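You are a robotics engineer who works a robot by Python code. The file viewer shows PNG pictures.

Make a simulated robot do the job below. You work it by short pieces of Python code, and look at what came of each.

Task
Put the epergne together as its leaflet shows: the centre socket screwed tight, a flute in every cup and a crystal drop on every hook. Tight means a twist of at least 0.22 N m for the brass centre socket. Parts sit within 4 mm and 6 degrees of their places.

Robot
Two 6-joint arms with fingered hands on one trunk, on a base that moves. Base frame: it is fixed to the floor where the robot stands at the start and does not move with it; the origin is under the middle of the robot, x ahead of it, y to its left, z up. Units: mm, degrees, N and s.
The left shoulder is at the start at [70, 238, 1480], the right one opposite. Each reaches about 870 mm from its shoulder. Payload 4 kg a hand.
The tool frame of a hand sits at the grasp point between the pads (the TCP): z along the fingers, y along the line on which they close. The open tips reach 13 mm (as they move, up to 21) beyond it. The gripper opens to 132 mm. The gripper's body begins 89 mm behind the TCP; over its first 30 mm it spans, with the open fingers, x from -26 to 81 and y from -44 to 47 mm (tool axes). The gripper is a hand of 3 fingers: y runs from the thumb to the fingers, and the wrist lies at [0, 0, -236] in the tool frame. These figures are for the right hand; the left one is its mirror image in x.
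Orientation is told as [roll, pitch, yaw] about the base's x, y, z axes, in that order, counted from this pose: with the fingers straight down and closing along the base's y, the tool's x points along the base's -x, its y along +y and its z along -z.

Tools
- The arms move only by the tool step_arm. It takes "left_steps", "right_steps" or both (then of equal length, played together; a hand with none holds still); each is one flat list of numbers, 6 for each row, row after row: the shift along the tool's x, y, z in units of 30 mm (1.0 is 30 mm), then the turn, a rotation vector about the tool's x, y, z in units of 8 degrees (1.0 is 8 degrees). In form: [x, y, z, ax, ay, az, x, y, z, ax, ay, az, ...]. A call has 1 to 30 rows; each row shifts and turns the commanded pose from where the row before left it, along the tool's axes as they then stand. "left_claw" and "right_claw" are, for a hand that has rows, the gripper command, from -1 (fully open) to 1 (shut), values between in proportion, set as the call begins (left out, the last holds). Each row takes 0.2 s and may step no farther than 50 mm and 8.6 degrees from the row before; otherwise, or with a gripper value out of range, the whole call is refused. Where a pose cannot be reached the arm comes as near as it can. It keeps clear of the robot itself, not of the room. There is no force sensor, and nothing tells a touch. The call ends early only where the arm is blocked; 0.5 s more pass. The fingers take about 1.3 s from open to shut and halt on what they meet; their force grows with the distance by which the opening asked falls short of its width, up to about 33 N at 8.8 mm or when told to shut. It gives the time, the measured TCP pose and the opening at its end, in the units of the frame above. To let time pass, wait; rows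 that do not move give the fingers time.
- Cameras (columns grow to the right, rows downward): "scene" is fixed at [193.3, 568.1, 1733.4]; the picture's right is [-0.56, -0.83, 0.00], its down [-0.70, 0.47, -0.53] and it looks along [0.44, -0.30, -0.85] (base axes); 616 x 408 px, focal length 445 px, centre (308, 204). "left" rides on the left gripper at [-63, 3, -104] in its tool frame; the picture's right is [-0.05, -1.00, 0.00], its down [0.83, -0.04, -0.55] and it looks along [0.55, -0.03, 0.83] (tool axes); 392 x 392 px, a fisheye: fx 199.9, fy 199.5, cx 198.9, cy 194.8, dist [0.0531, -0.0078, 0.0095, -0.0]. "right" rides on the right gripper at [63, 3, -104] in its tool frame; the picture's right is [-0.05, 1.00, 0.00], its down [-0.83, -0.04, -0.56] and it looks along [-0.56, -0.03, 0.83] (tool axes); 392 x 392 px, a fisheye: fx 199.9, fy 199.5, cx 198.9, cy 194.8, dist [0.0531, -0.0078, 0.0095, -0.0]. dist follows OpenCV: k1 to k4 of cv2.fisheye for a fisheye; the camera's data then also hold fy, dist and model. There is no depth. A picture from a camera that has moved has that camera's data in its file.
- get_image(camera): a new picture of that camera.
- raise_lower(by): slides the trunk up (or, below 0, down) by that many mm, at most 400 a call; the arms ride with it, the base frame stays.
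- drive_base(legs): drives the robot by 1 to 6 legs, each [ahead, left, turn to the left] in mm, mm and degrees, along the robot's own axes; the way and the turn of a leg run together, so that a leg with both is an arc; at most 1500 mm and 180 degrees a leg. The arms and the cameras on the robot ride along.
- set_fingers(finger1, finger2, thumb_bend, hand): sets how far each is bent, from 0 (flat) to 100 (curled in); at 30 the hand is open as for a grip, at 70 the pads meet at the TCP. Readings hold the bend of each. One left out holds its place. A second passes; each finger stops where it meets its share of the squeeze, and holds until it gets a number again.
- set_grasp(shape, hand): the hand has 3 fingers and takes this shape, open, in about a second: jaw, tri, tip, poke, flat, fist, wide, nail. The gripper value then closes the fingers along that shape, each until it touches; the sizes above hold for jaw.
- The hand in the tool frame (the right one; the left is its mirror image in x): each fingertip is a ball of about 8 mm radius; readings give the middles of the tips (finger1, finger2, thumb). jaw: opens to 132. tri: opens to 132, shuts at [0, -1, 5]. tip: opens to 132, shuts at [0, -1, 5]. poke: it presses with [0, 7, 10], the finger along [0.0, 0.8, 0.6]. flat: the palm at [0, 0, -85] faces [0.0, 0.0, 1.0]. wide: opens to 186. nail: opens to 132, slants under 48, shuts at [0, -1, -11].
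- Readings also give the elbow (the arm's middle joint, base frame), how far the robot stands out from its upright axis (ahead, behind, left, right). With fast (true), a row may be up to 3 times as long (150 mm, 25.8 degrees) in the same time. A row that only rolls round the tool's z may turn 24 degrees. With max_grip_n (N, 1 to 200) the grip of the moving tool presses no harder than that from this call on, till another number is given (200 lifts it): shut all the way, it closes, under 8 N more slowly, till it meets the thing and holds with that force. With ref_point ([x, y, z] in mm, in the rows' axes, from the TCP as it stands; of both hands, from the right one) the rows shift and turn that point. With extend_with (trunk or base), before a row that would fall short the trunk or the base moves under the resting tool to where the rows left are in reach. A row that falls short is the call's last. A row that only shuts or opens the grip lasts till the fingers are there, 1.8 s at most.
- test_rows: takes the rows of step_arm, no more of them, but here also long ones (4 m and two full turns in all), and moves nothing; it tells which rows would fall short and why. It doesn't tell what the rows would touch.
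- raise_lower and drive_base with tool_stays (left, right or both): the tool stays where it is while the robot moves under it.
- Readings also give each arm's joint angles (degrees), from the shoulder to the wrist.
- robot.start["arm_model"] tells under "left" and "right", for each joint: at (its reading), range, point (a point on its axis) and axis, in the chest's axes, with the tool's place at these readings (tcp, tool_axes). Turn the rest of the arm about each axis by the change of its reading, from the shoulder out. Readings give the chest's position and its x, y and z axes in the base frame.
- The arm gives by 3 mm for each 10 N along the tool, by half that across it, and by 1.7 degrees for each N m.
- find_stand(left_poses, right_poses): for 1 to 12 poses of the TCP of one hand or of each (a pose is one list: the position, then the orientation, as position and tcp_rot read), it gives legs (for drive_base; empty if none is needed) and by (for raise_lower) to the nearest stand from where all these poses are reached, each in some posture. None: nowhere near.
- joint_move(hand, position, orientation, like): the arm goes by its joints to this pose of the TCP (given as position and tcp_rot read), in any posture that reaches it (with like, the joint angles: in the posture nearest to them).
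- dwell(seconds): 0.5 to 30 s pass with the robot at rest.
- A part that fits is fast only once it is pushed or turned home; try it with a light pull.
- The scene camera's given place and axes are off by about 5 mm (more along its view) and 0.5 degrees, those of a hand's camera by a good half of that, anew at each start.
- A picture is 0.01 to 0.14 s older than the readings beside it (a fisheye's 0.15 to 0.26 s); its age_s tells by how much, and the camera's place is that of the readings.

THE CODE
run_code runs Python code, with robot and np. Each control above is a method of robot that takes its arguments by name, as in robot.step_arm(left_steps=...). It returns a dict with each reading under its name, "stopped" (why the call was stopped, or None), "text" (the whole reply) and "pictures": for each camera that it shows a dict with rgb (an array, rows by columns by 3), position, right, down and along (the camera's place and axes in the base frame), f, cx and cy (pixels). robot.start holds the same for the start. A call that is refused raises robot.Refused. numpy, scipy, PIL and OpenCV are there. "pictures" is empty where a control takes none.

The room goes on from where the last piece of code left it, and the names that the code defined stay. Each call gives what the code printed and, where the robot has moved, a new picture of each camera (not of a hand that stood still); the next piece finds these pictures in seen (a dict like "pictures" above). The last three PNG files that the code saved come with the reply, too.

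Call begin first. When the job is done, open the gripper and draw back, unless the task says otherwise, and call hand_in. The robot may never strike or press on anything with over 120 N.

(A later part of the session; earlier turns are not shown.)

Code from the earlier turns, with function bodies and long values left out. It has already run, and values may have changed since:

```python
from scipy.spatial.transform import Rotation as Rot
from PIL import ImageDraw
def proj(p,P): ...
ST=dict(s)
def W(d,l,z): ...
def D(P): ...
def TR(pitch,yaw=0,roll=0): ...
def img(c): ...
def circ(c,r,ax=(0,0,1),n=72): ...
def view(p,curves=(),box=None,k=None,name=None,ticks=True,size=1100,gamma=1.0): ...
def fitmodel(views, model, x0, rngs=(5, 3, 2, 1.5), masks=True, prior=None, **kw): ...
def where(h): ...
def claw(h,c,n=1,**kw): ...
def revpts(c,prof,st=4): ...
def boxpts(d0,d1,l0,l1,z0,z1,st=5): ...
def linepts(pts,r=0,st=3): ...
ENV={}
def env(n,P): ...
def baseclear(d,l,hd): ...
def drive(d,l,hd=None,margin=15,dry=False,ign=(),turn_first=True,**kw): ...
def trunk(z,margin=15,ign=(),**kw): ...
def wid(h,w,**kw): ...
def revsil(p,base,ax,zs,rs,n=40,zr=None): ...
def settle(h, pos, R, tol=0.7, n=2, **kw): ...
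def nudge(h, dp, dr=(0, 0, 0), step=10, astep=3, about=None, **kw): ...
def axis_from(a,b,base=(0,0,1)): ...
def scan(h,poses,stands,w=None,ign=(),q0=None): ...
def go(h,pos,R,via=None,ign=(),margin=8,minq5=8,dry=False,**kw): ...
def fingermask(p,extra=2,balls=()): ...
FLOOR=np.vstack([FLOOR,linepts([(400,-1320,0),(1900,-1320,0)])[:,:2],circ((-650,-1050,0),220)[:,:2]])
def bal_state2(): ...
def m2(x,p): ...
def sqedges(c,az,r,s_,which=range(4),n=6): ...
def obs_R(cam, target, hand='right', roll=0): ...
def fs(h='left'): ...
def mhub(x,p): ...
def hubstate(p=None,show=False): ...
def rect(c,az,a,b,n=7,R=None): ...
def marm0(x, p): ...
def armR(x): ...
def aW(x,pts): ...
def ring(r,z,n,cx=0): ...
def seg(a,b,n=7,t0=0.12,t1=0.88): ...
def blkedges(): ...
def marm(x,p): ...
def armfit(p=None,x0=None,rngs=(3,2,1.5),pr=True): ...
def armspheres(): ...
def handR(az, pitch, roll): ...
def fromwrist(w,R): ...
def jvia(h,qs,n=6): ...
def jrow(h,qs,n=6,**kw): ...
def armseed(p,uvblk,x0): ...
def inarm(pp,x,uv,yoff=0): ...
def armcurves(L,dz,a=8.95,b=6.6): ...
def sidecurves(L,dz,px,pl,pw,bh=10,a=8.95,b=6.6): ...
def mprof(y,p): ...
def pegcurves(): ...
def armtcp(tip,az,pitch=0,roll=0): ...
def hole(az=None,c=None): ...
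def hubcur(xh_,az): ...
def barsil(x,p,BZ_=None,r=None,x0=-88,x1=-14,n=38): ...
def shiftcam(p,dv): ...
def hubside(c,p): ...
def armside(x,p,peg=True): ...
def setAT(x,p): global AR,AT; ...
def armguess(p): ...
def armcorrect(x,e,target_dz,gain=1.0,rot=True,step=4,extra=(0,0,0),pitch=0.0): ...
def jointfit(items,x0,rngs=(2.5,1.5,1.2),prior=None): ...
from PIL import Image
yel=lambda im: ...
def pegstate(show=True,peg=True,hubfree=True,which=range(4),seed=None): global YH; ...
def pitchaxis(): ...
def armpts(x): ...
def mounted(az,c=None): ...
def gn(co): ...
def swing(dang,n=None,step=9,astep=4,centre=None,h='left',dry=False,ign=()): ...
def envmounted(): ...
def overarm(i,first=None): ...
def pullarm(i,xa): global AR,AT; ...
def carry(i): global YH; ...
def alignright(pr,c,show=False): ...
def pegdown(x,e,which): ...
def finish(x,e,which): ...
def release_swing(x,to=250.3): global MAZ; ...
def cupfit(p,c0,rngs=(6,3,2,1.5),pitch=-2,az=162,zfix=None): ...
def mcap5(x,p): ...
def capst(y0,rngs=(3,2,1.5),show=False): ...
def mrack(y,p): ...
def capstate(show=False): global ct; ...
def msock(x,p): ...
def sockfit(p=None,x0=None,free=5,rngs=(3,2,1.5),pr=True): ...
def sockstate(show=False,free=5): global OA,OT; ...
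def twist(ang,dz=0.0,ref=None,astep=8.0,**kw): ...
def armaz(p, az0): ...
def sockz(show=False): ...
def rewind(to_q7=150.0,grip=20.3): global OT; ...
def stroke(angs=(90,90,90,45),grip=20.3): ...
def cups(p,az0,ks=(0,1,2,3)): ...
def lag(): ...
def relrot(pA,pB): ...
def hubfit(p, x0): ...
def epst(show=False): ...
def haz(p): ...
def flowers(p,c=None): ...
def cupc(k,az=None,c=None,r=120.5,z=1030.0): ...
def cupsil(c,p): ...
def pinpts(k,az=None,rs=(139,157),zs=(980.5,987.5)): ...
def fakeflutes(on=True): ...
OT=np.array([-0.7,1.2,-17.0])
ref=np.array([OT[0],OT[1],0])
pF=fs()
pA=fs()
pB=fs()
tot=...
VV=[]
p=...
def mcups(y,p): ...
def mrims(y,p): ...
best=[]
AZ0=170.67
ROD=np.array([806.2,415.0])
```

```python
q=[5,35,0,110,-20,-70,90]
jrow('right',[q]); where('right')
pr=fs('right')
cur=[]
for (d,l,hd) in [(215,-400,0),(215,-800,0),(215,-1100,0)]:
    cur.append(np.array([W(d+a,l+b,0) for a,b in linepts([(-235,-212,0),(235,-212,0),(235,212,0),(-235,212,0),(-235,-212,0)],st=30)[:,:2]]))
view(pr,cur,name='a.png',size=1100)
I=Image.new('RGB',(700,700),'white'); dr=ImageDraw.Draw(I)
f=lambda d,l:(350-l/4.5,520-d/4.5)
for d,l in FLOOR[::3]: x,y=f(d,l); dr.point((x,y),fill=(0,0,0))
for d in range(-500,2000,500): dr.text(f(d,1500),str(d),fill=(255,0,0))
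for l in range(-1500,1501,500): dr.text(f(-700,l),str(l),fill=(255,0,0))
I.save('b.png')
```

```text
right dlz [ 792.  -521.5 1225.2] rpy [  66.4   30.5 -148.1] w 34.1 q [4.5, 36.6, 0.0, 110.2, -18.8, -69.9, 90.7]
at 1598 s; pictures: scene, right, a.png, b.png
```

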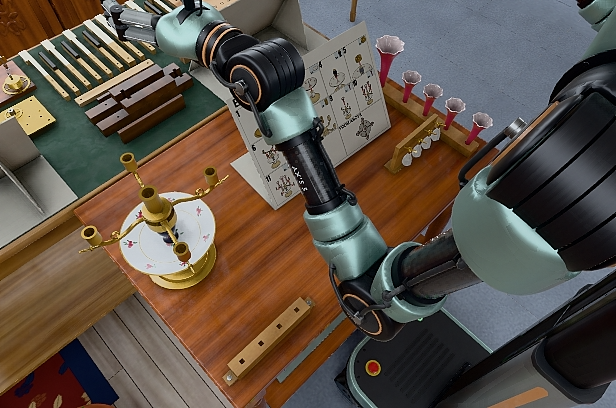

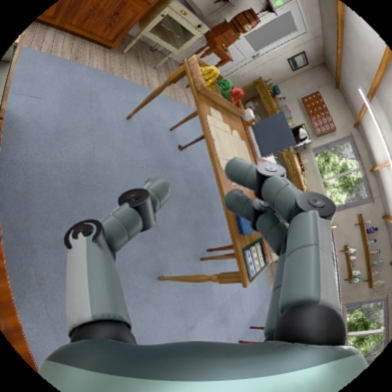

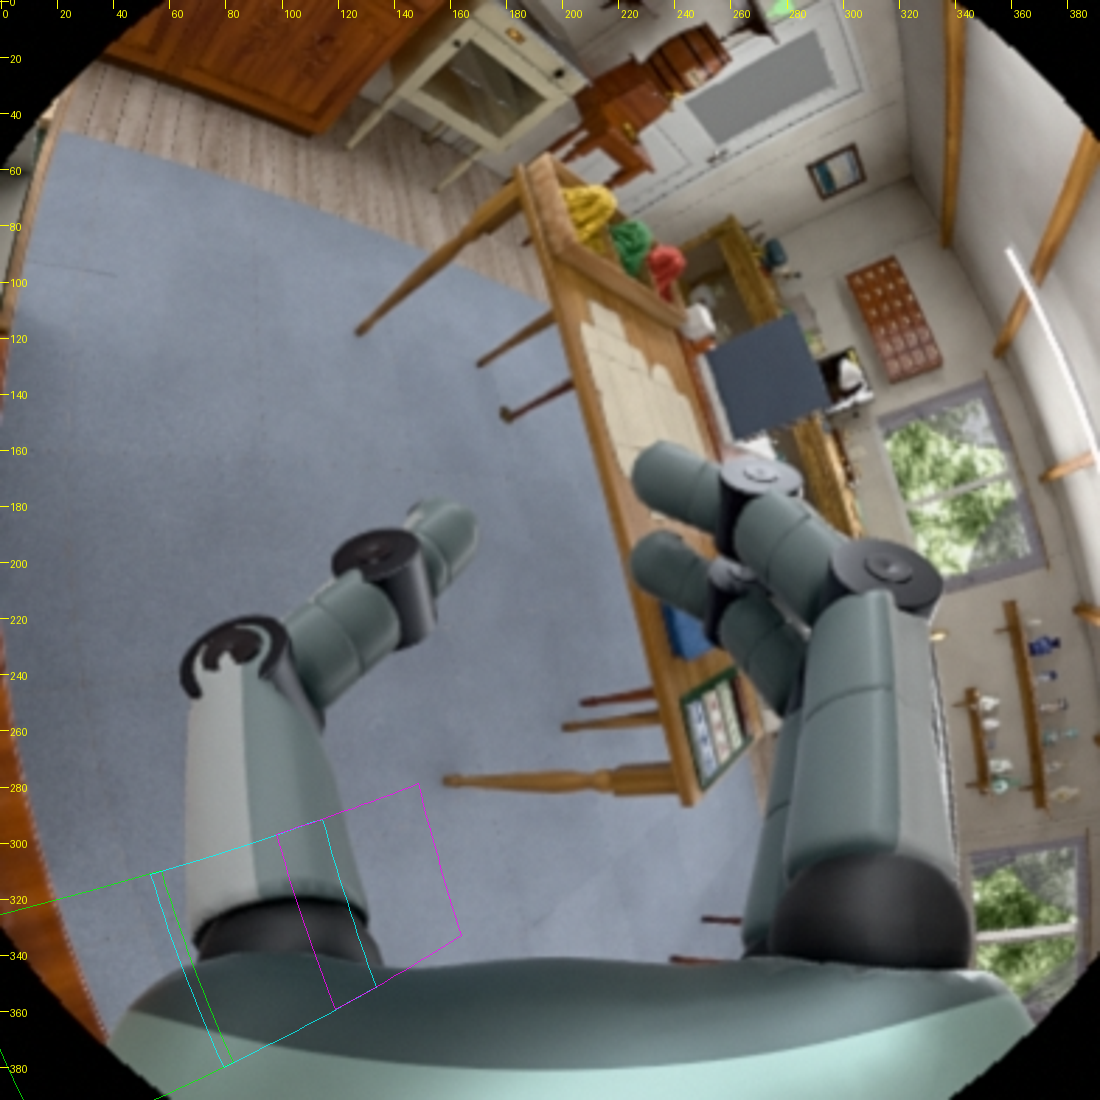

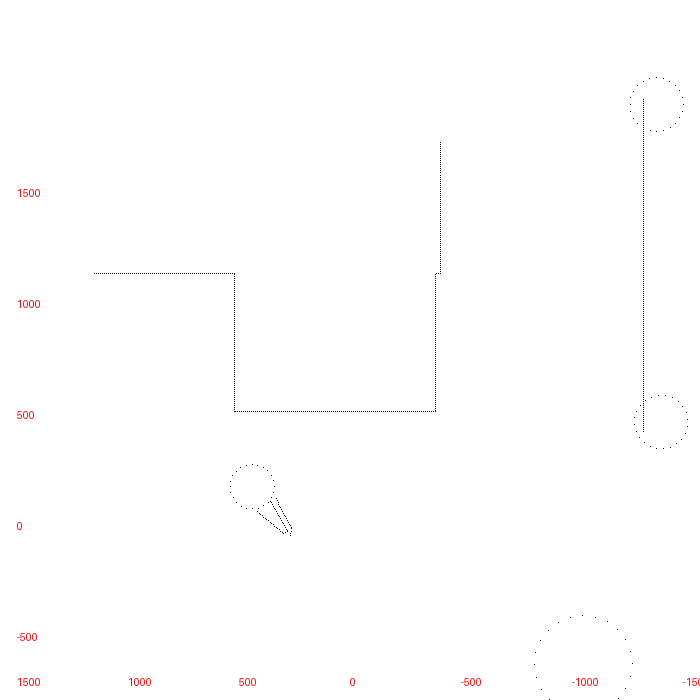

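```python
jrow('right',[[5,8,0,138,0,-35,90]]); where('right')
env('table2',boxpts(400,2000,-1900,-1300,700,1100,st=25))
for az in (60,75,90):
    Rf=handR(az,15,180); zf=D(Rf[:,2]); Pf=np.array([838,-331,872.])
    print(az); scan('left',[(Pf-zf*t+[0,0,u],Rf) for t,u in((100,0),(50,0),(0,0),(0,60))],[(260,-760,0,1150),(300,-820,0,1150),(300,-820,15,1150),(350,-850,20,1100)],w=50,ign=('flute4',),q0=[20,10,0,80,-70,-60,150])
print([baseclear(*s) for s in [(300,-820,15),(350,-850,20)]])
```

```text
right dlz [ 776.1 -230.1 1462.8] rpy [156.4  70.2 -23.5] w 34.1 q [4.2, 9.0, 0.0, 138.9, -1.4, -34.8, 92.1]
60
(260, -760, 0, 1150) err 0 [  3. -23.   0. 112. -82. -63. 143.] [ 15.  -1.   0. 108. -61. -74. 139.] minq5 63 {'flute3': (-7.6, 'fing'), 'flute2': (33.8, 'fing'), 'fluterack': (41.1, 'fing'), 'leaflet': (43.7, 'fing')}
(300, -820, 0, 1150) err 0 [ -3.  -9.   0. 122. -68. -68. 140.] [  8.  15.   0. 115. -47. -80. 142.] minq5 68 {'flute3': (-7.6, 'fing'), 'flute2': (33.8, 'fing'), 'fluterack': (41.1, 'fing'), 'leaflet': (43.7, 'fing')}
(300, -820, 15, 1150) err 35 [  3. -23.   0. 111. -68. -49. 132.] [ 18. -13.   0. 102. -63. -60. 132.] minq5 49 {'flute3': (-7.6, 'fing'), 'flute2': (33.8, 'fing'), 'fluterack': (41.1, 'fing'), 'leaflet': (43.7, 'fing')}
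(350, -850, 20, 1100) err 45 [  2. -23.   0. 124. -49. -52. 111.] [ 19. -15.   0. 111. -55. -62. 119.] minq5 52 {'flute3': (-7.6, 'fing'), 'flute2': (33.8, 'fing'), 'fluterack': (41.1, 'fing'), 'leaflet': (43.7, 'fing')}
75
(260, -760, 0, 1150) err 0 [ 17. -22.   0.  93. -92. -81. 156.] [ 24.  -5.   0.  94. -75. -84. 149.] minq5 81 {'flute3': (-6.9, 'fing'), 'fluterack': (41.2, 'fing')}
(300, -820, 0, 1150) err 0 [ 10. -13.   0. 105. -83. -80. 150.] [ 17.   7.   0. 104. -63. -87. 147.] minq5 80 {'flute3': (-6.9, 'fing'), 'fluterack': (41.2, 'fing')}
(300, -820, 15, 1150) err 49 [ 21. -23.   0.  84. -89. -71. 156.] [ 26. -16.   0.  88. -79. -71. 147.] minq5 68 {'flute3': (-6.9, 'fing'), 'fluterack': (41.2, 'fing')}
(350, -850, 20, 1100) err 74 [ 17. -23.   0. 104. -72. -65. 133.] [ 25. -20.   0.  99. -76. -69. 134.] minq5 65 {'flute3': (-6.9, 'fing'), 'fluterack': (41.2, 'fing')}
90
(260, -760, 0, 1150) err 0 [ 34. -17.   0.  69. -91. -99. 168.] [ 34.  -5.   0.  78. -81. -97. 159.] minq5 95 {'flute3': (4.3, 'fing'), 'fluterack': (41.1, 'fing')}
(300, -820, 0, 1150) err 0 [ 25. -11.   0.  85. -87. -96. 161.] [ 27.   4.   0.  90. -73. -97. 154.] minq5 94 {'flute3': (4.3, 'fing'), 'fluterack': (41.1, 'fing')}
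(300, -820, 15, 1150) err 25 [ 40. -23.   0.  55. -93. -93. 172.] [ 37. -16.   0.  70. -86. -86. 160.] minq5 84 {'flute3': (4.3, 'fing'), 'fluterack': (41.1, 'fing')}
(350, -850, 20, 1100) err 59 [ 41. -23.   0.  62. -92. -94. 163.] [ 35. -20.   0.  83. -87. -82. 148.] minq5 81 {'flute3': (4.3, 'fing'), 'fluterack': (41.1, 'fing')}
[np.float64(170.05325755061662), np.float64(185.4118253945241)]
at 1602 s; pictures: scene, right
```

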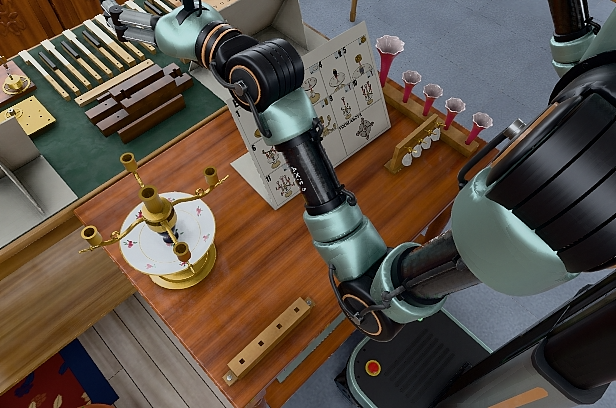

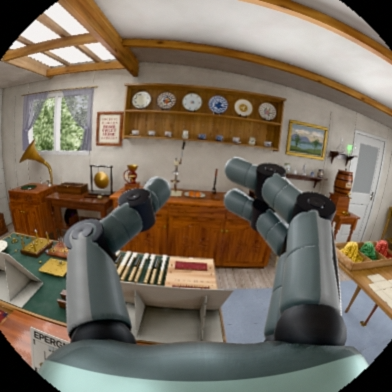

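```python
drive(205,-300,0); drive(215,-830,0); drive(320,-830,0)
jrow('left',[[20,5,0,100,-80,-90,150]]); where('left')
trunk(1200)
where('left')
Rf=handR(92,15,180); zf=D(Rf[:,2])
go('left',np.array([800,-331,900.])-150*zf,Rf,dry=True)
```

```text
base d 204 l -303 heading 0.1 chest z 1473
base d 215 l -833 heading -0.1 chest z 1474
base d 318 l -832 heading -0.3 chest z 1473
left dlz [ 834.  -335.3 1301. ] rpy [ -5.2 -86.1  91.5] w 43.1 q [20.4, 4.5, 0.0, 100.0, -80.6, -89.7, 150.0]
base d 318 l -832 heading -0.3 chest z 1203
left dlz [ 832.8 -333.2 1028.4] rpy [ -4.8 -86.2  91.4] w 43.1 q [20.3, 4.5, 0.0, 99.8, -80.5, -89.6, 150.3]
err 0.0 minq5 90 dq 2 qend [ 17. -19.   0.  93. -95. -96. 162.] clear {'flute4': (28.9, 'fing', 4)} | left hand would fall short: row 2, 3 (row 2: the arm would meet the robot's body; short by 22.0 mm and 2.0 degrees; the last pose is in reach with the trunk moved by 250.0 mm; with extend_with the robot looks for a place from which the rows are in reach)
at 1617 s; pictures: scene, right, left
```

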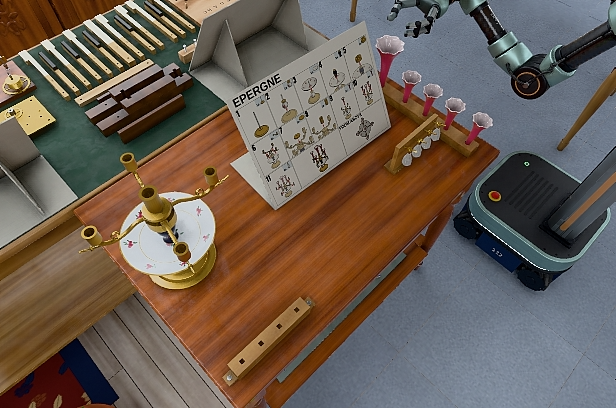

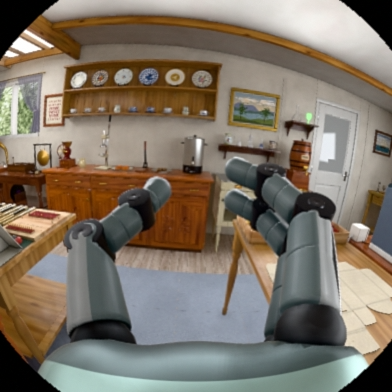

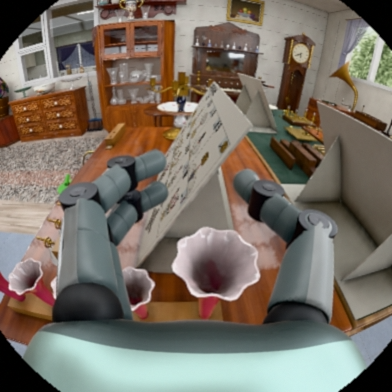

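```python
F1=fs()
drive(320,-885,0)
go('left',np.array([815,-331,900.])-105*zf,Rf,via=[(np.array([815,-331,985.])-105*zf,Rf)],step=15)
F2=fs(); where('left')
view(F1,name='a.png',size=1000); view(F2,name='b.png',size=1100)
```

```text
base d 323 l -882 heading 0.2 chest z 1202
left dlz [ 818.2 -432.2  925.5] rpy [  0.2 -75.   91.8] w 43.1 q [18.0, -3.1, 0.0, 92.2, -79.5, -96.6, 160.8]
at 1622 s; pictures: scene, right, left, a.png, b.png
```

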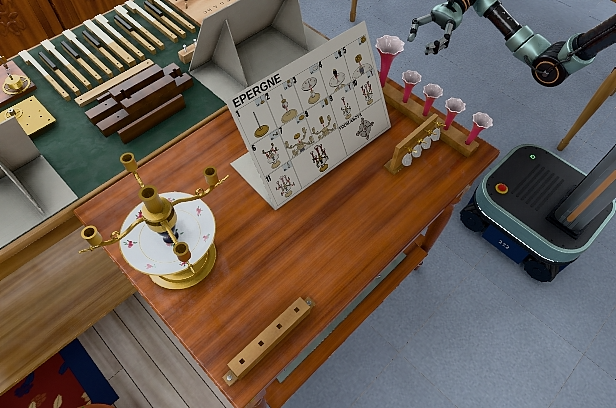

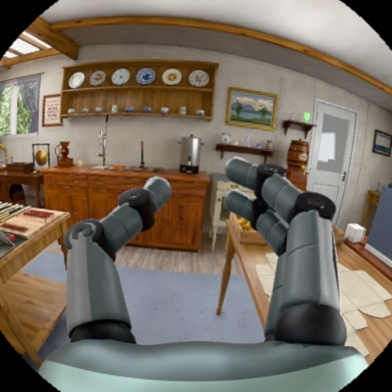

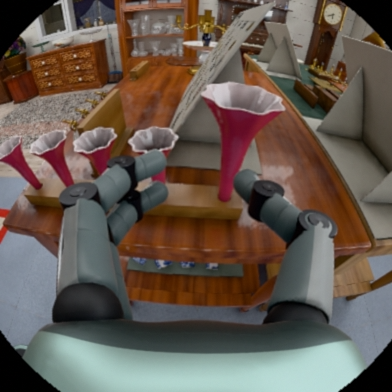

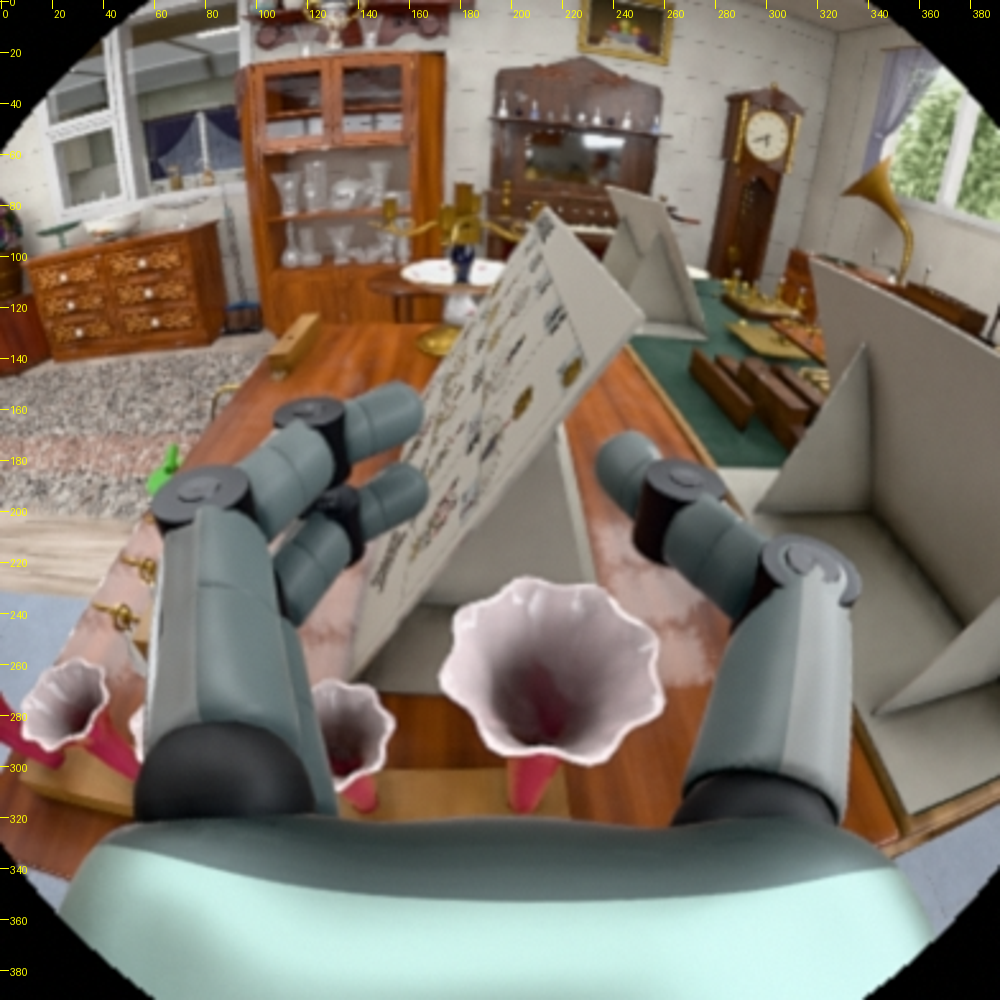

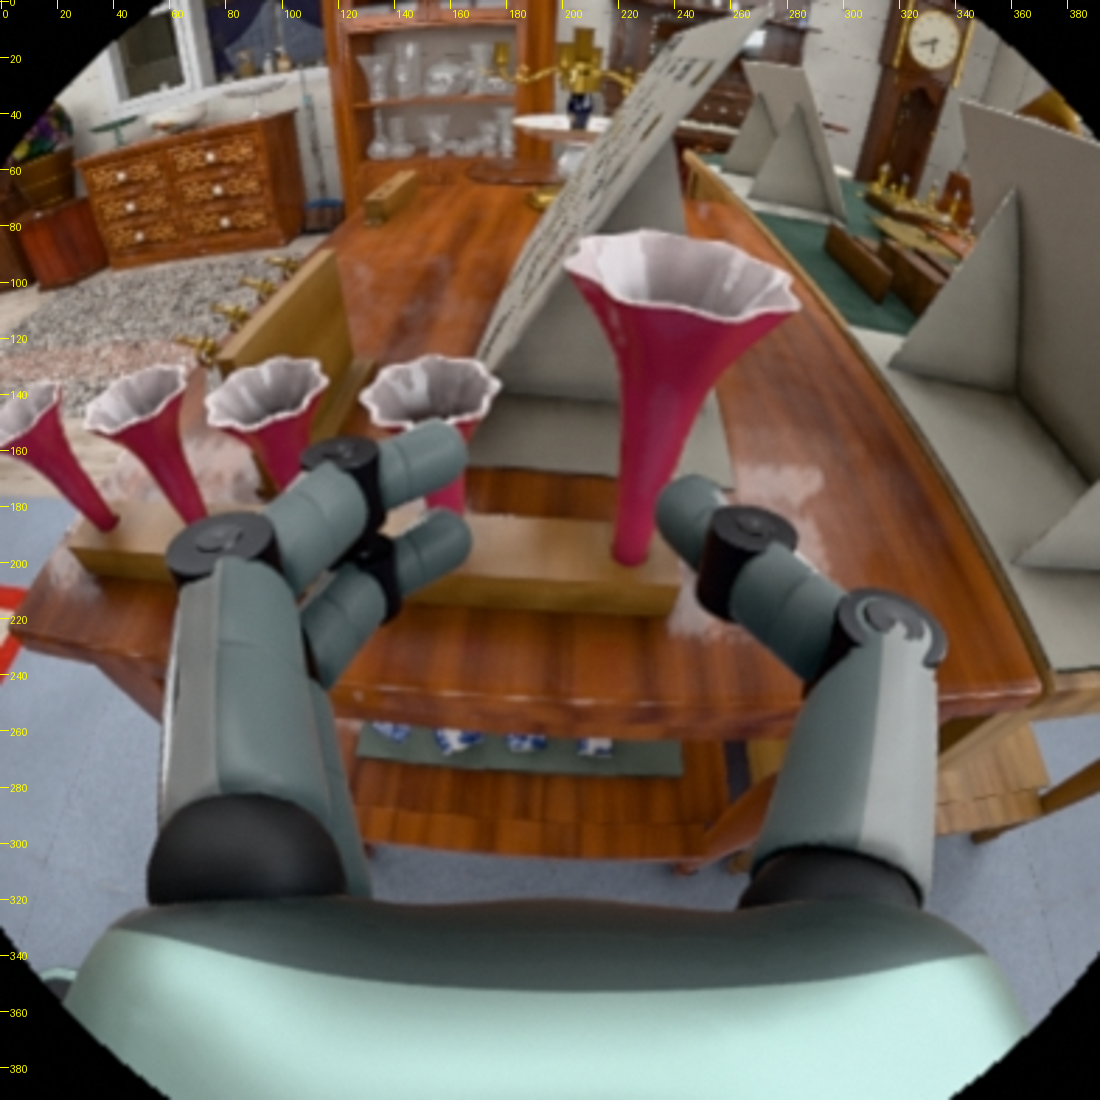

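```python
cran=lambda im:(im[...,2]-im[...,1])+0.35*(im[...,0]-im[...,1])
C4=np.array([840,-331,885.])
FV=[F2]
for az,t,dz in ((100,85,0),(60,135,15)):
    R_=handR(az,15,180); go('left',C4-t*D(R_[:,2])+[0,0,dz],R_,step=15,margin=15); FV.append(fs())
for i,p in enumerate(FV[1:]): view(p,name='ab'[i]+'.png',size=1000)
Image.fromarray(np.clip(cran(FV[1]['rgb'].astype(float))*1.5+100,0,255).astype(np.uint8)).resize((784,784)).save('c.png')
```

```text
at 1627 s; pictures: scene, left, a.png, b.png, c.png
```

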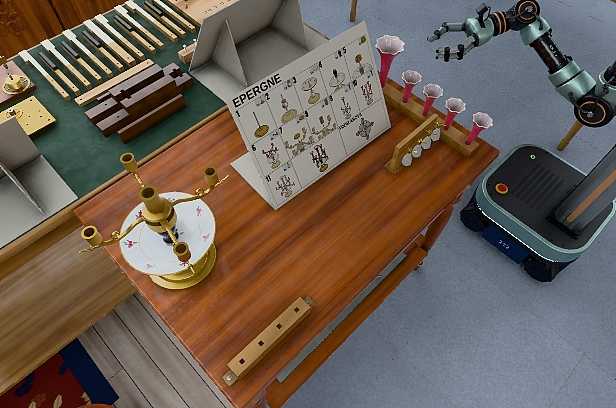

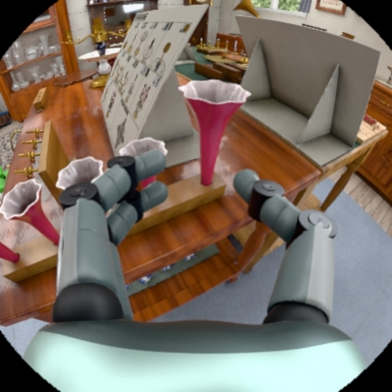

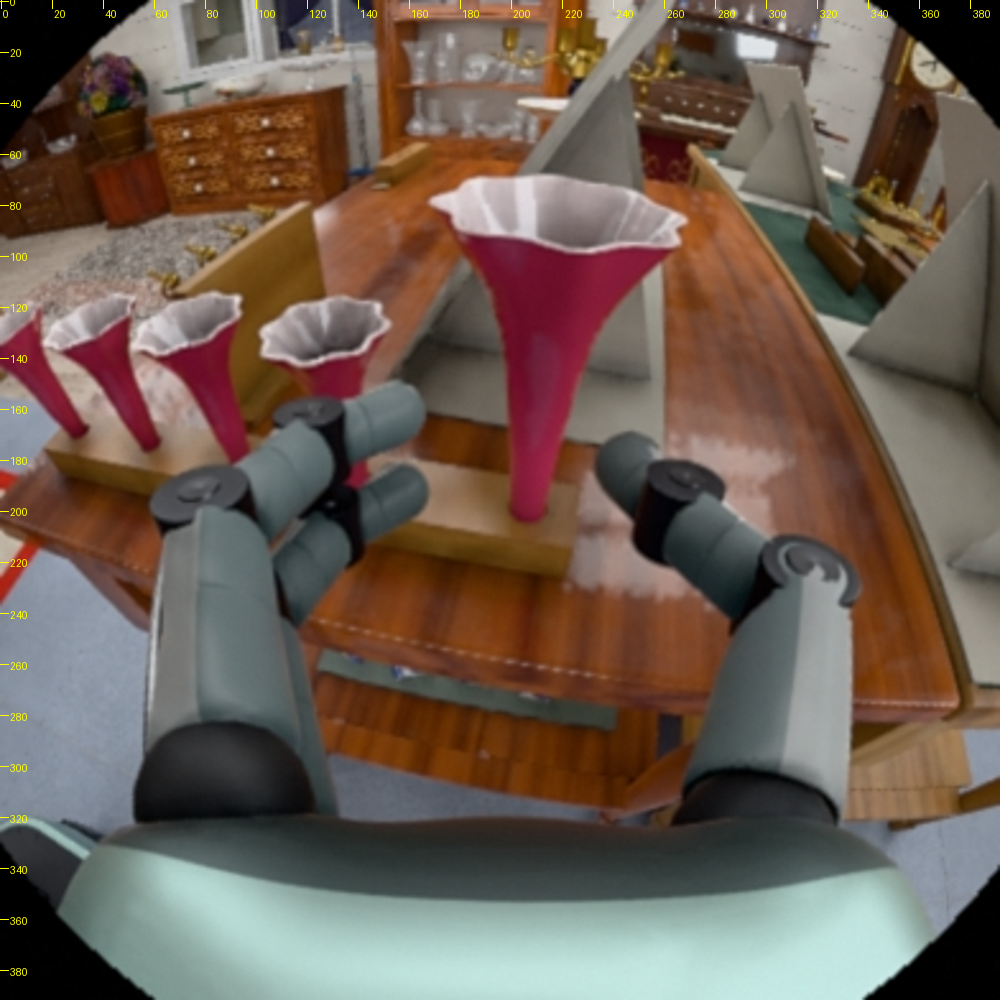

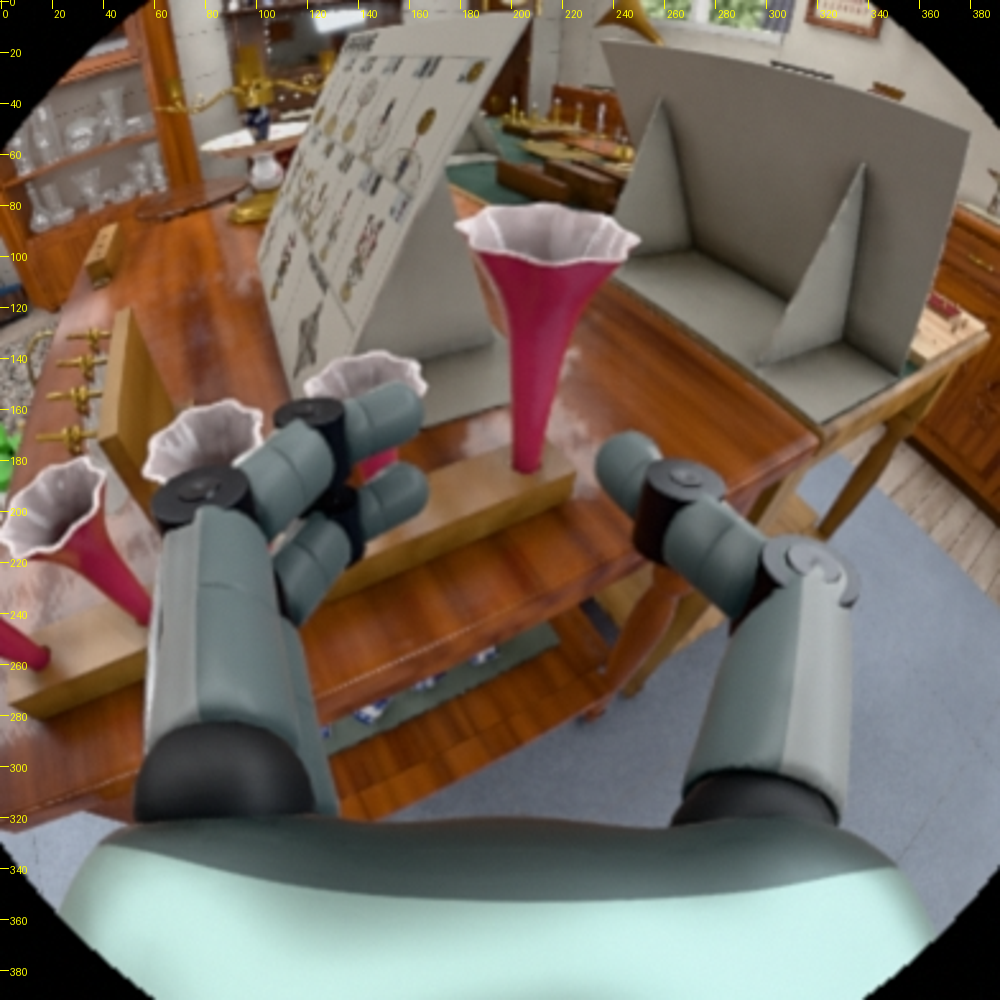

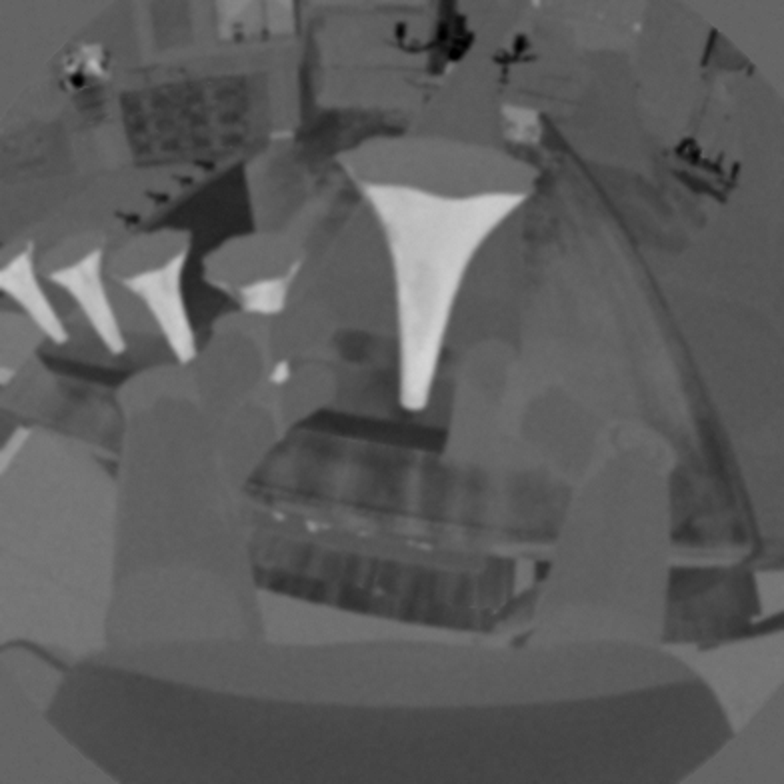

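```python
ZB=np.array([0,30,60,85,105,125.]); RB0=np.array([9.0,10.5,12.7,16,19.5,26])
def mfl(y,p,zs=ZB,zr=(4,122),z0=810):
    return revsil(p,W(y[0],y[1],z0),W(*axis_from(y[2],y[3])),zs,y[4:],n=45,zr=zr)
for p in FV: p['mask']=fingermask(p)
yb=fitmodel(FV,mfl,[843,-332,0,0,*RB0],rngs=(10,6,3,2,1.5),chan=cran)
axb=axis_from(yb[2],yb[3]); print(axb)
def rimc(y,h,r,z0=810): 
    ax=axis_from(y[2],y[3]); return circ(W(*(np.array([y[0],y[1],z0])+h*ax)),r,W(*ax))
ims=[view(p,mfl(yb,p)+[rimc(yb,147,38),rimc(yb,0,yb[4])],(int(proj(p,W(843,-332,890)[None])[0][0]),140,75),size=600) for p in FV]
I=Image.new('RGB',(1800,600)); [I.paste(m,(600*i,0)) for i,m in enumerate(ims)]; I.save('a.png')
```

```text
fit [ 853.9  -336.34   -0.17    0.41    8.11    9.82   12.07   14.76   19.8    30.51] sd [0.14 0.45 0.11 0.39 0.26 0.15 0.12 0.15 0.21 0.44] n 249 med 0.19
[ 0.   -0.01  1.  ]
at 1627 s; pictures: a.png
```

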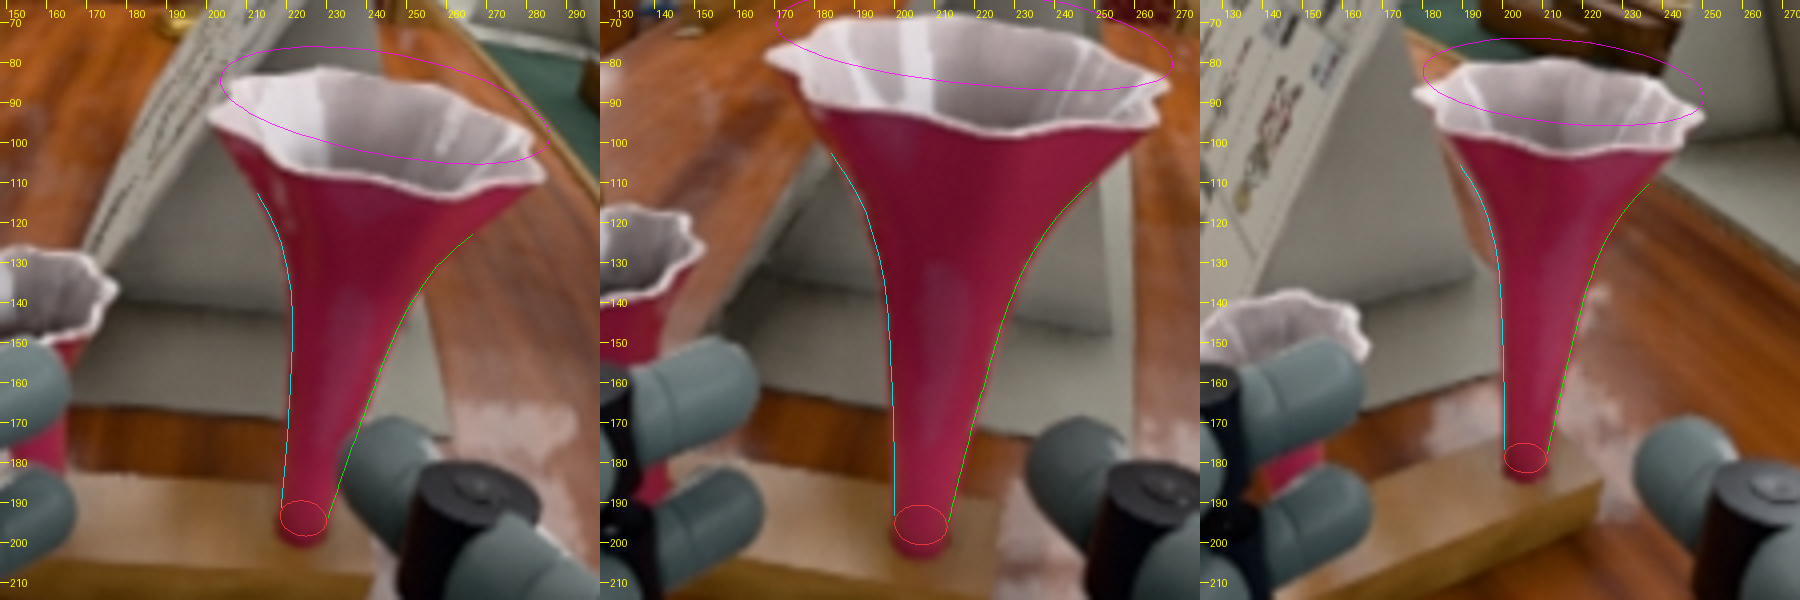

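```python
s=img('scene')
cur=[rimc(yb,141,39),rimc(yb,-5,8.5),circ(W(838,-331,957),39),circ(W(*ROD,1055.3),17)]
view(s,cur,(350,10,510,170),name='a.png',size=900)
lf=lambda l,z:W(735.9+0.0266*l+0.596*(z-780),l,z)
leaf=linepts([lf(-257,780),lf(-257,1048),lf(172,1048),lf(172,780),lf(-257,780)],st=10)
tab=linepts([W(465,-405,780),W(1112,-405,780),W(1112,537,780),W(465,537,780),W(465,-405,780)],st=10)
view(F2,[leaf,tab,circ(W(*ROD,1055.3),17),circ(W(*ROD,911),100)]+[circ(W(d,l,893),28) for d,l in [(543.5,-348.7),(621,-340),(692,-338),(760,-333)]],name='b.png',size=1100)
```

```text
at 1627 s; pictures: a.png, b.png
```

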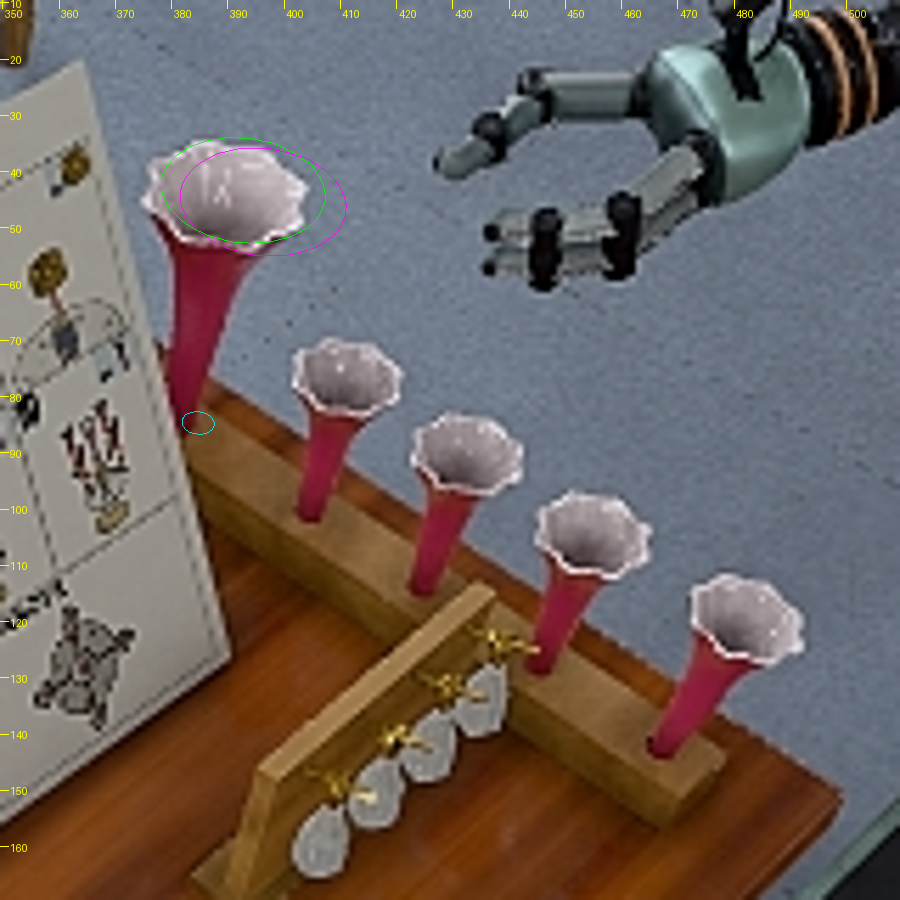

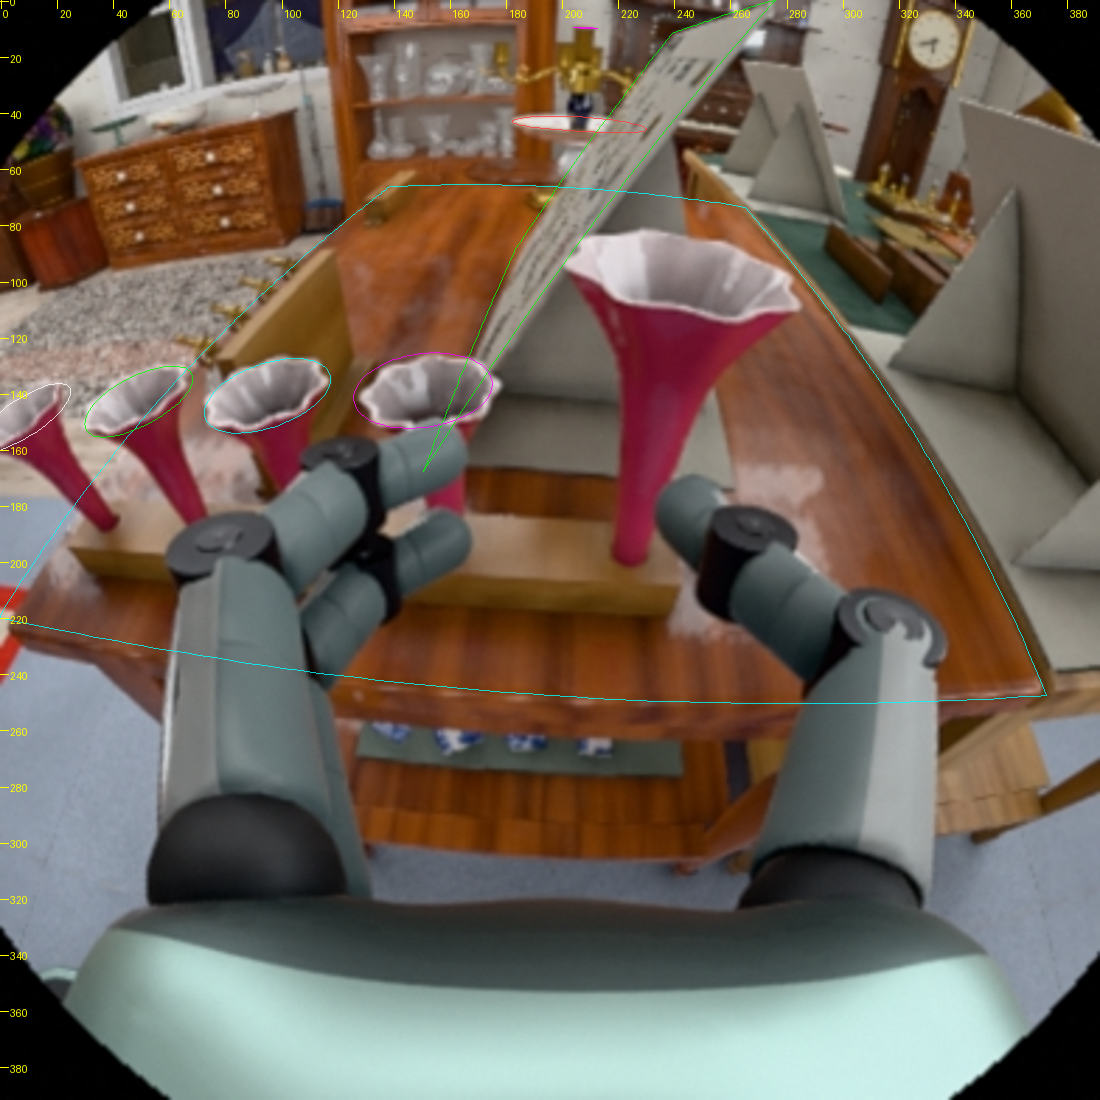

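```python
RB=yb[4:].copy()
BZS=np.r_[-30,ZB,141]; BRS=np.r_[6.8,RB,39.5]
env('flute4',revpts([yb[0],yb[1],810],list(zip(BRS[1:],BZS[1:]))))
X=ENV['flute3'].data.copy(); X[:,:2]+=[2,-2]; env('flute3',X)
wid('left',46)
Rf=handR(88,15,180); zf=D(Rf[:,2]); G=np.array([yb[0],yb[1],868.0])
Pg=G-3.5*zf
go('left',Pg-60*zf,Rf,via=[(Pg-110*zf+[0,0,5],Rf)],step=15)
p=fs(); p['mask']=fingermask(p)
def mflp(y,p,zs=None,rs=None,zr=(0,118),z0=810):
    zs=BZS if zs is None else zs; rs=BRS if rs is None else rs
    return revsil(p,W(y[0],y[1],z0),W(*axis_from(y[2],y[3])),zs,rs,n=45,zr=zr)
y=fitmodel([p],mflp,yb[:4],rngs=(4,2,1.5),chan=cran,prior=lambda y:(y[2:]-yb[2:4])*3)
go('left',np.array([y[0],y[1],868])-3.5*zf,Rf,step=8,ign=('flute4',),dry=True)
view(p,mflp(y,p),name='a.png',size=900)
```

```text
fit [ 853.98 -336.64   -0.13    1.22] sd [0.13 0.85 0.09 0.48] n 92 med 0.14
err 0.0 minq5 88 dq 2 qend [ 20.  10.   0.  77. -65. -88. 171.] clear {'flute3': (19.7, 'fing', 4)}
at 1630 s; pictures: scene, left, a.png
```

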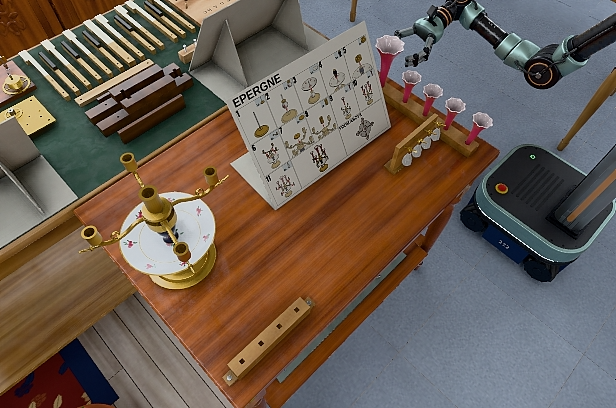

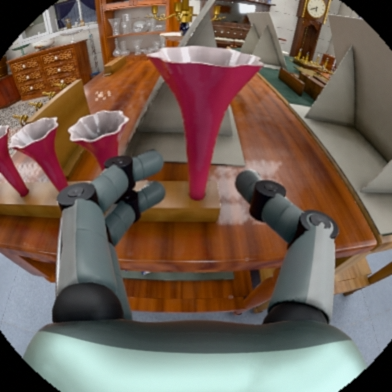

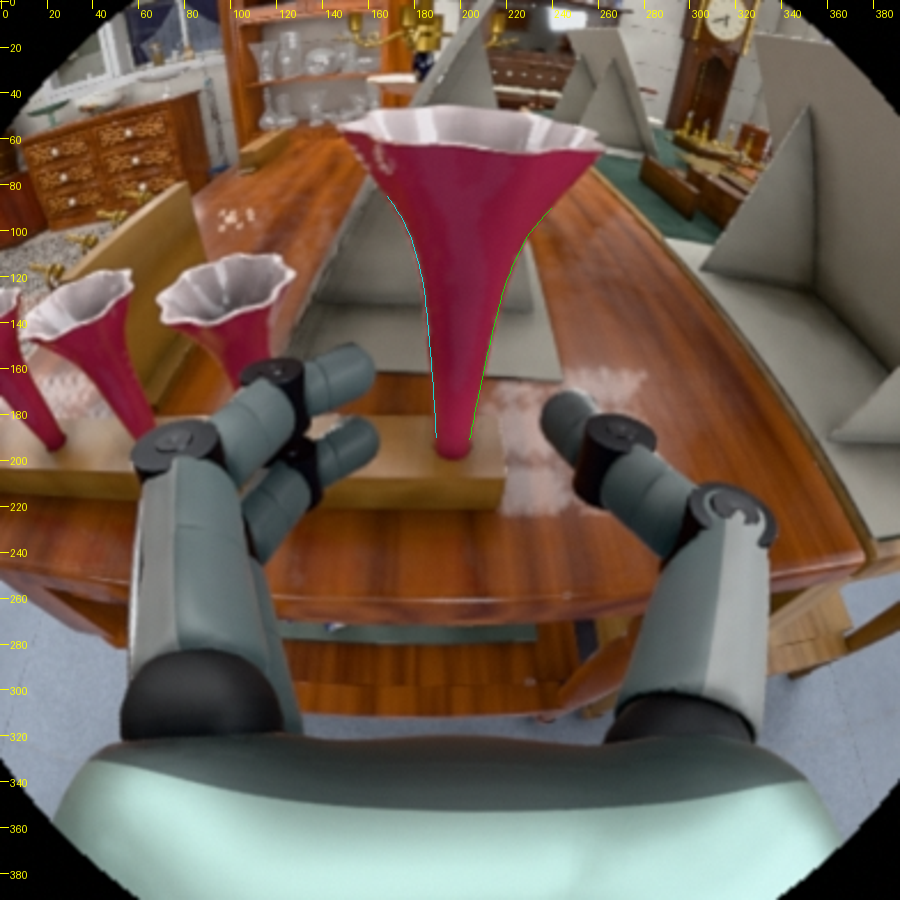

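```python
trunk(1140,tool_stays='left')
Rf=handR(85,15,180); zf=D(Rf[:,2])
Pg=np.array([y[0],y[1],868])-3.5*zf
go('left',Pg,Rf,via=[(Pg-50*zf,Rf)],step=8,ign=('flute4',))
p=settle('left',Pg,Rf); p['mask']=fingermask(p); where('left')
y2=fitmodel([p],mflp,yb[:4],rngs=(4,2,1.5),chan=cran,prior=lambda y:(y[2:]-yb[2:4])*3)
def flin(p,y,h=58,z0=810):
    ax=axis_from(y[2],y[3]); c=np.array([y[0],y[1],z0])+h*ax
    return p['R'].T@(W(*c)-p['P']), p['R'].T@W(*ax)
print(flin(p,y2),ST['left_fingertips'])
view(p,mflp(y2,p),name='a.png',size=900)
```

```text
base d 323 l -882 heading 0.2 chest z 1141
left dlz [ 854.  -338.8  868.5] rpy [ -0.5 -75.   85.6] w 46.1 q [19.6, 12.4, 0.0, 89.5, -61.7, -89.9, 160.4]
fit [ 854.75 -336.6    -0.12    1.05] sd [0.17 0.7  0.11 0.38] n 80 med 0.37
(array([ 0.54, -0.68,  1.43]), array([-0.96, -0.01, -0.28])) [[-12.3, 31.4, 5.0], [11.9, 31.1, 4.7], [-0.9, -32.2, 4.1]]
at 1637 s; pictures: scene, right, left, a.png
```

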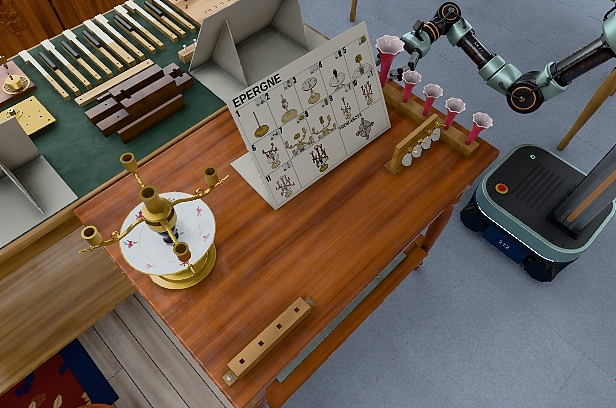

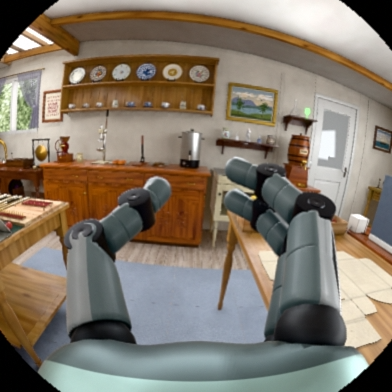

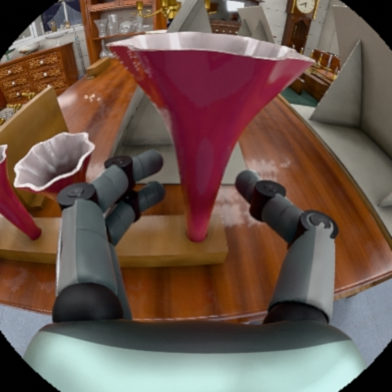

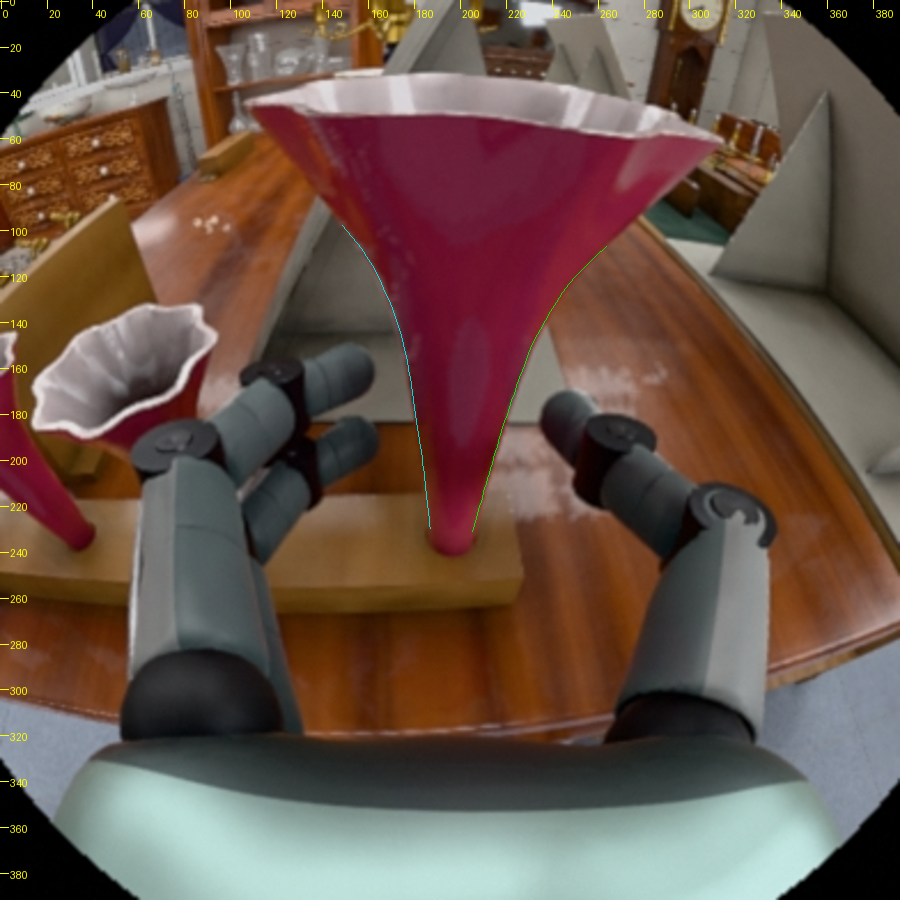

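```python
FV.append(p)
ZB=np.array([0,30,60,85,105,118,130.])
yb=fitmodel(FV,lambda y,p:mfl(y,p,zs=ZB,zr=(-2,126)),[*yb[:4],8.1,9.8,12.07,14.8,19.8,26,33],rngs=(3,2,1.5),chan=cran)
BZS=np.r_[-30,ZB,141]; BRS=np.r_[6.8,yb[4:],39.5]
t,a=flin(p,yb); print(t,a)
nudge('left',D(p['R']@np.array([0,t[1]+0.4,t[2]-3.8])),step=2)
p=fs(); p['mask']=fingermask(p); y2=fitmodel([p],mflp,yb[:4],rngs=(3,2,1.5),chan=cran,prior=lambda y:(y[2:]-yb[2:4])*6); print(flin(p,y2))
wid('left',30); claw('left',1.0,max_grip_n=5); print(ST['left_width'],ST['left_fingertips'])
p=fs(); p['mask']=fingermask(p); y3=fitmodel([p],mflp,y2,rngs=(4,2,1.5),chan=cran); print(flin(p,y3))
view(p,mflp(y3,p),name='a.png',size=900)
```

```text
fit [ 854.13 -336.43   -0.1     0.28    8.02    9.98   12.     14.65   19.76   26.17   33.68] sd [0.11 0.4  0.07 0.33 0.19 0.11 0.12 0.13 0.2  0.25 0.48] n 309 med 0.24
[0.3  0.04 2.29] [-0.96 -0.   -0.26]
fit [ 853.54 -336.82   -0.11    0.31] sd [0.13 0.28 0.07 0.12] n 78 med 0.34
(array([ 1.16, -1.31,  3.31]), array([-0.96, -0.  , -0.26]))
22.9 [[-11.7, 19.6, 4.6], [12.8, 17.8, 5.4], [-0.5, -22.3, 3.5]]
fit [ 853.87 -334.91   -0.02    1.15] sd [0.19 0.77 0.13 0.4 ] n 53 med 0.39
(array([ 0.83, -1.28,  4.24]), array([-0.96, -0.  , -0.28]))
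at 1641 s; pictures: scene, left, a.png
```

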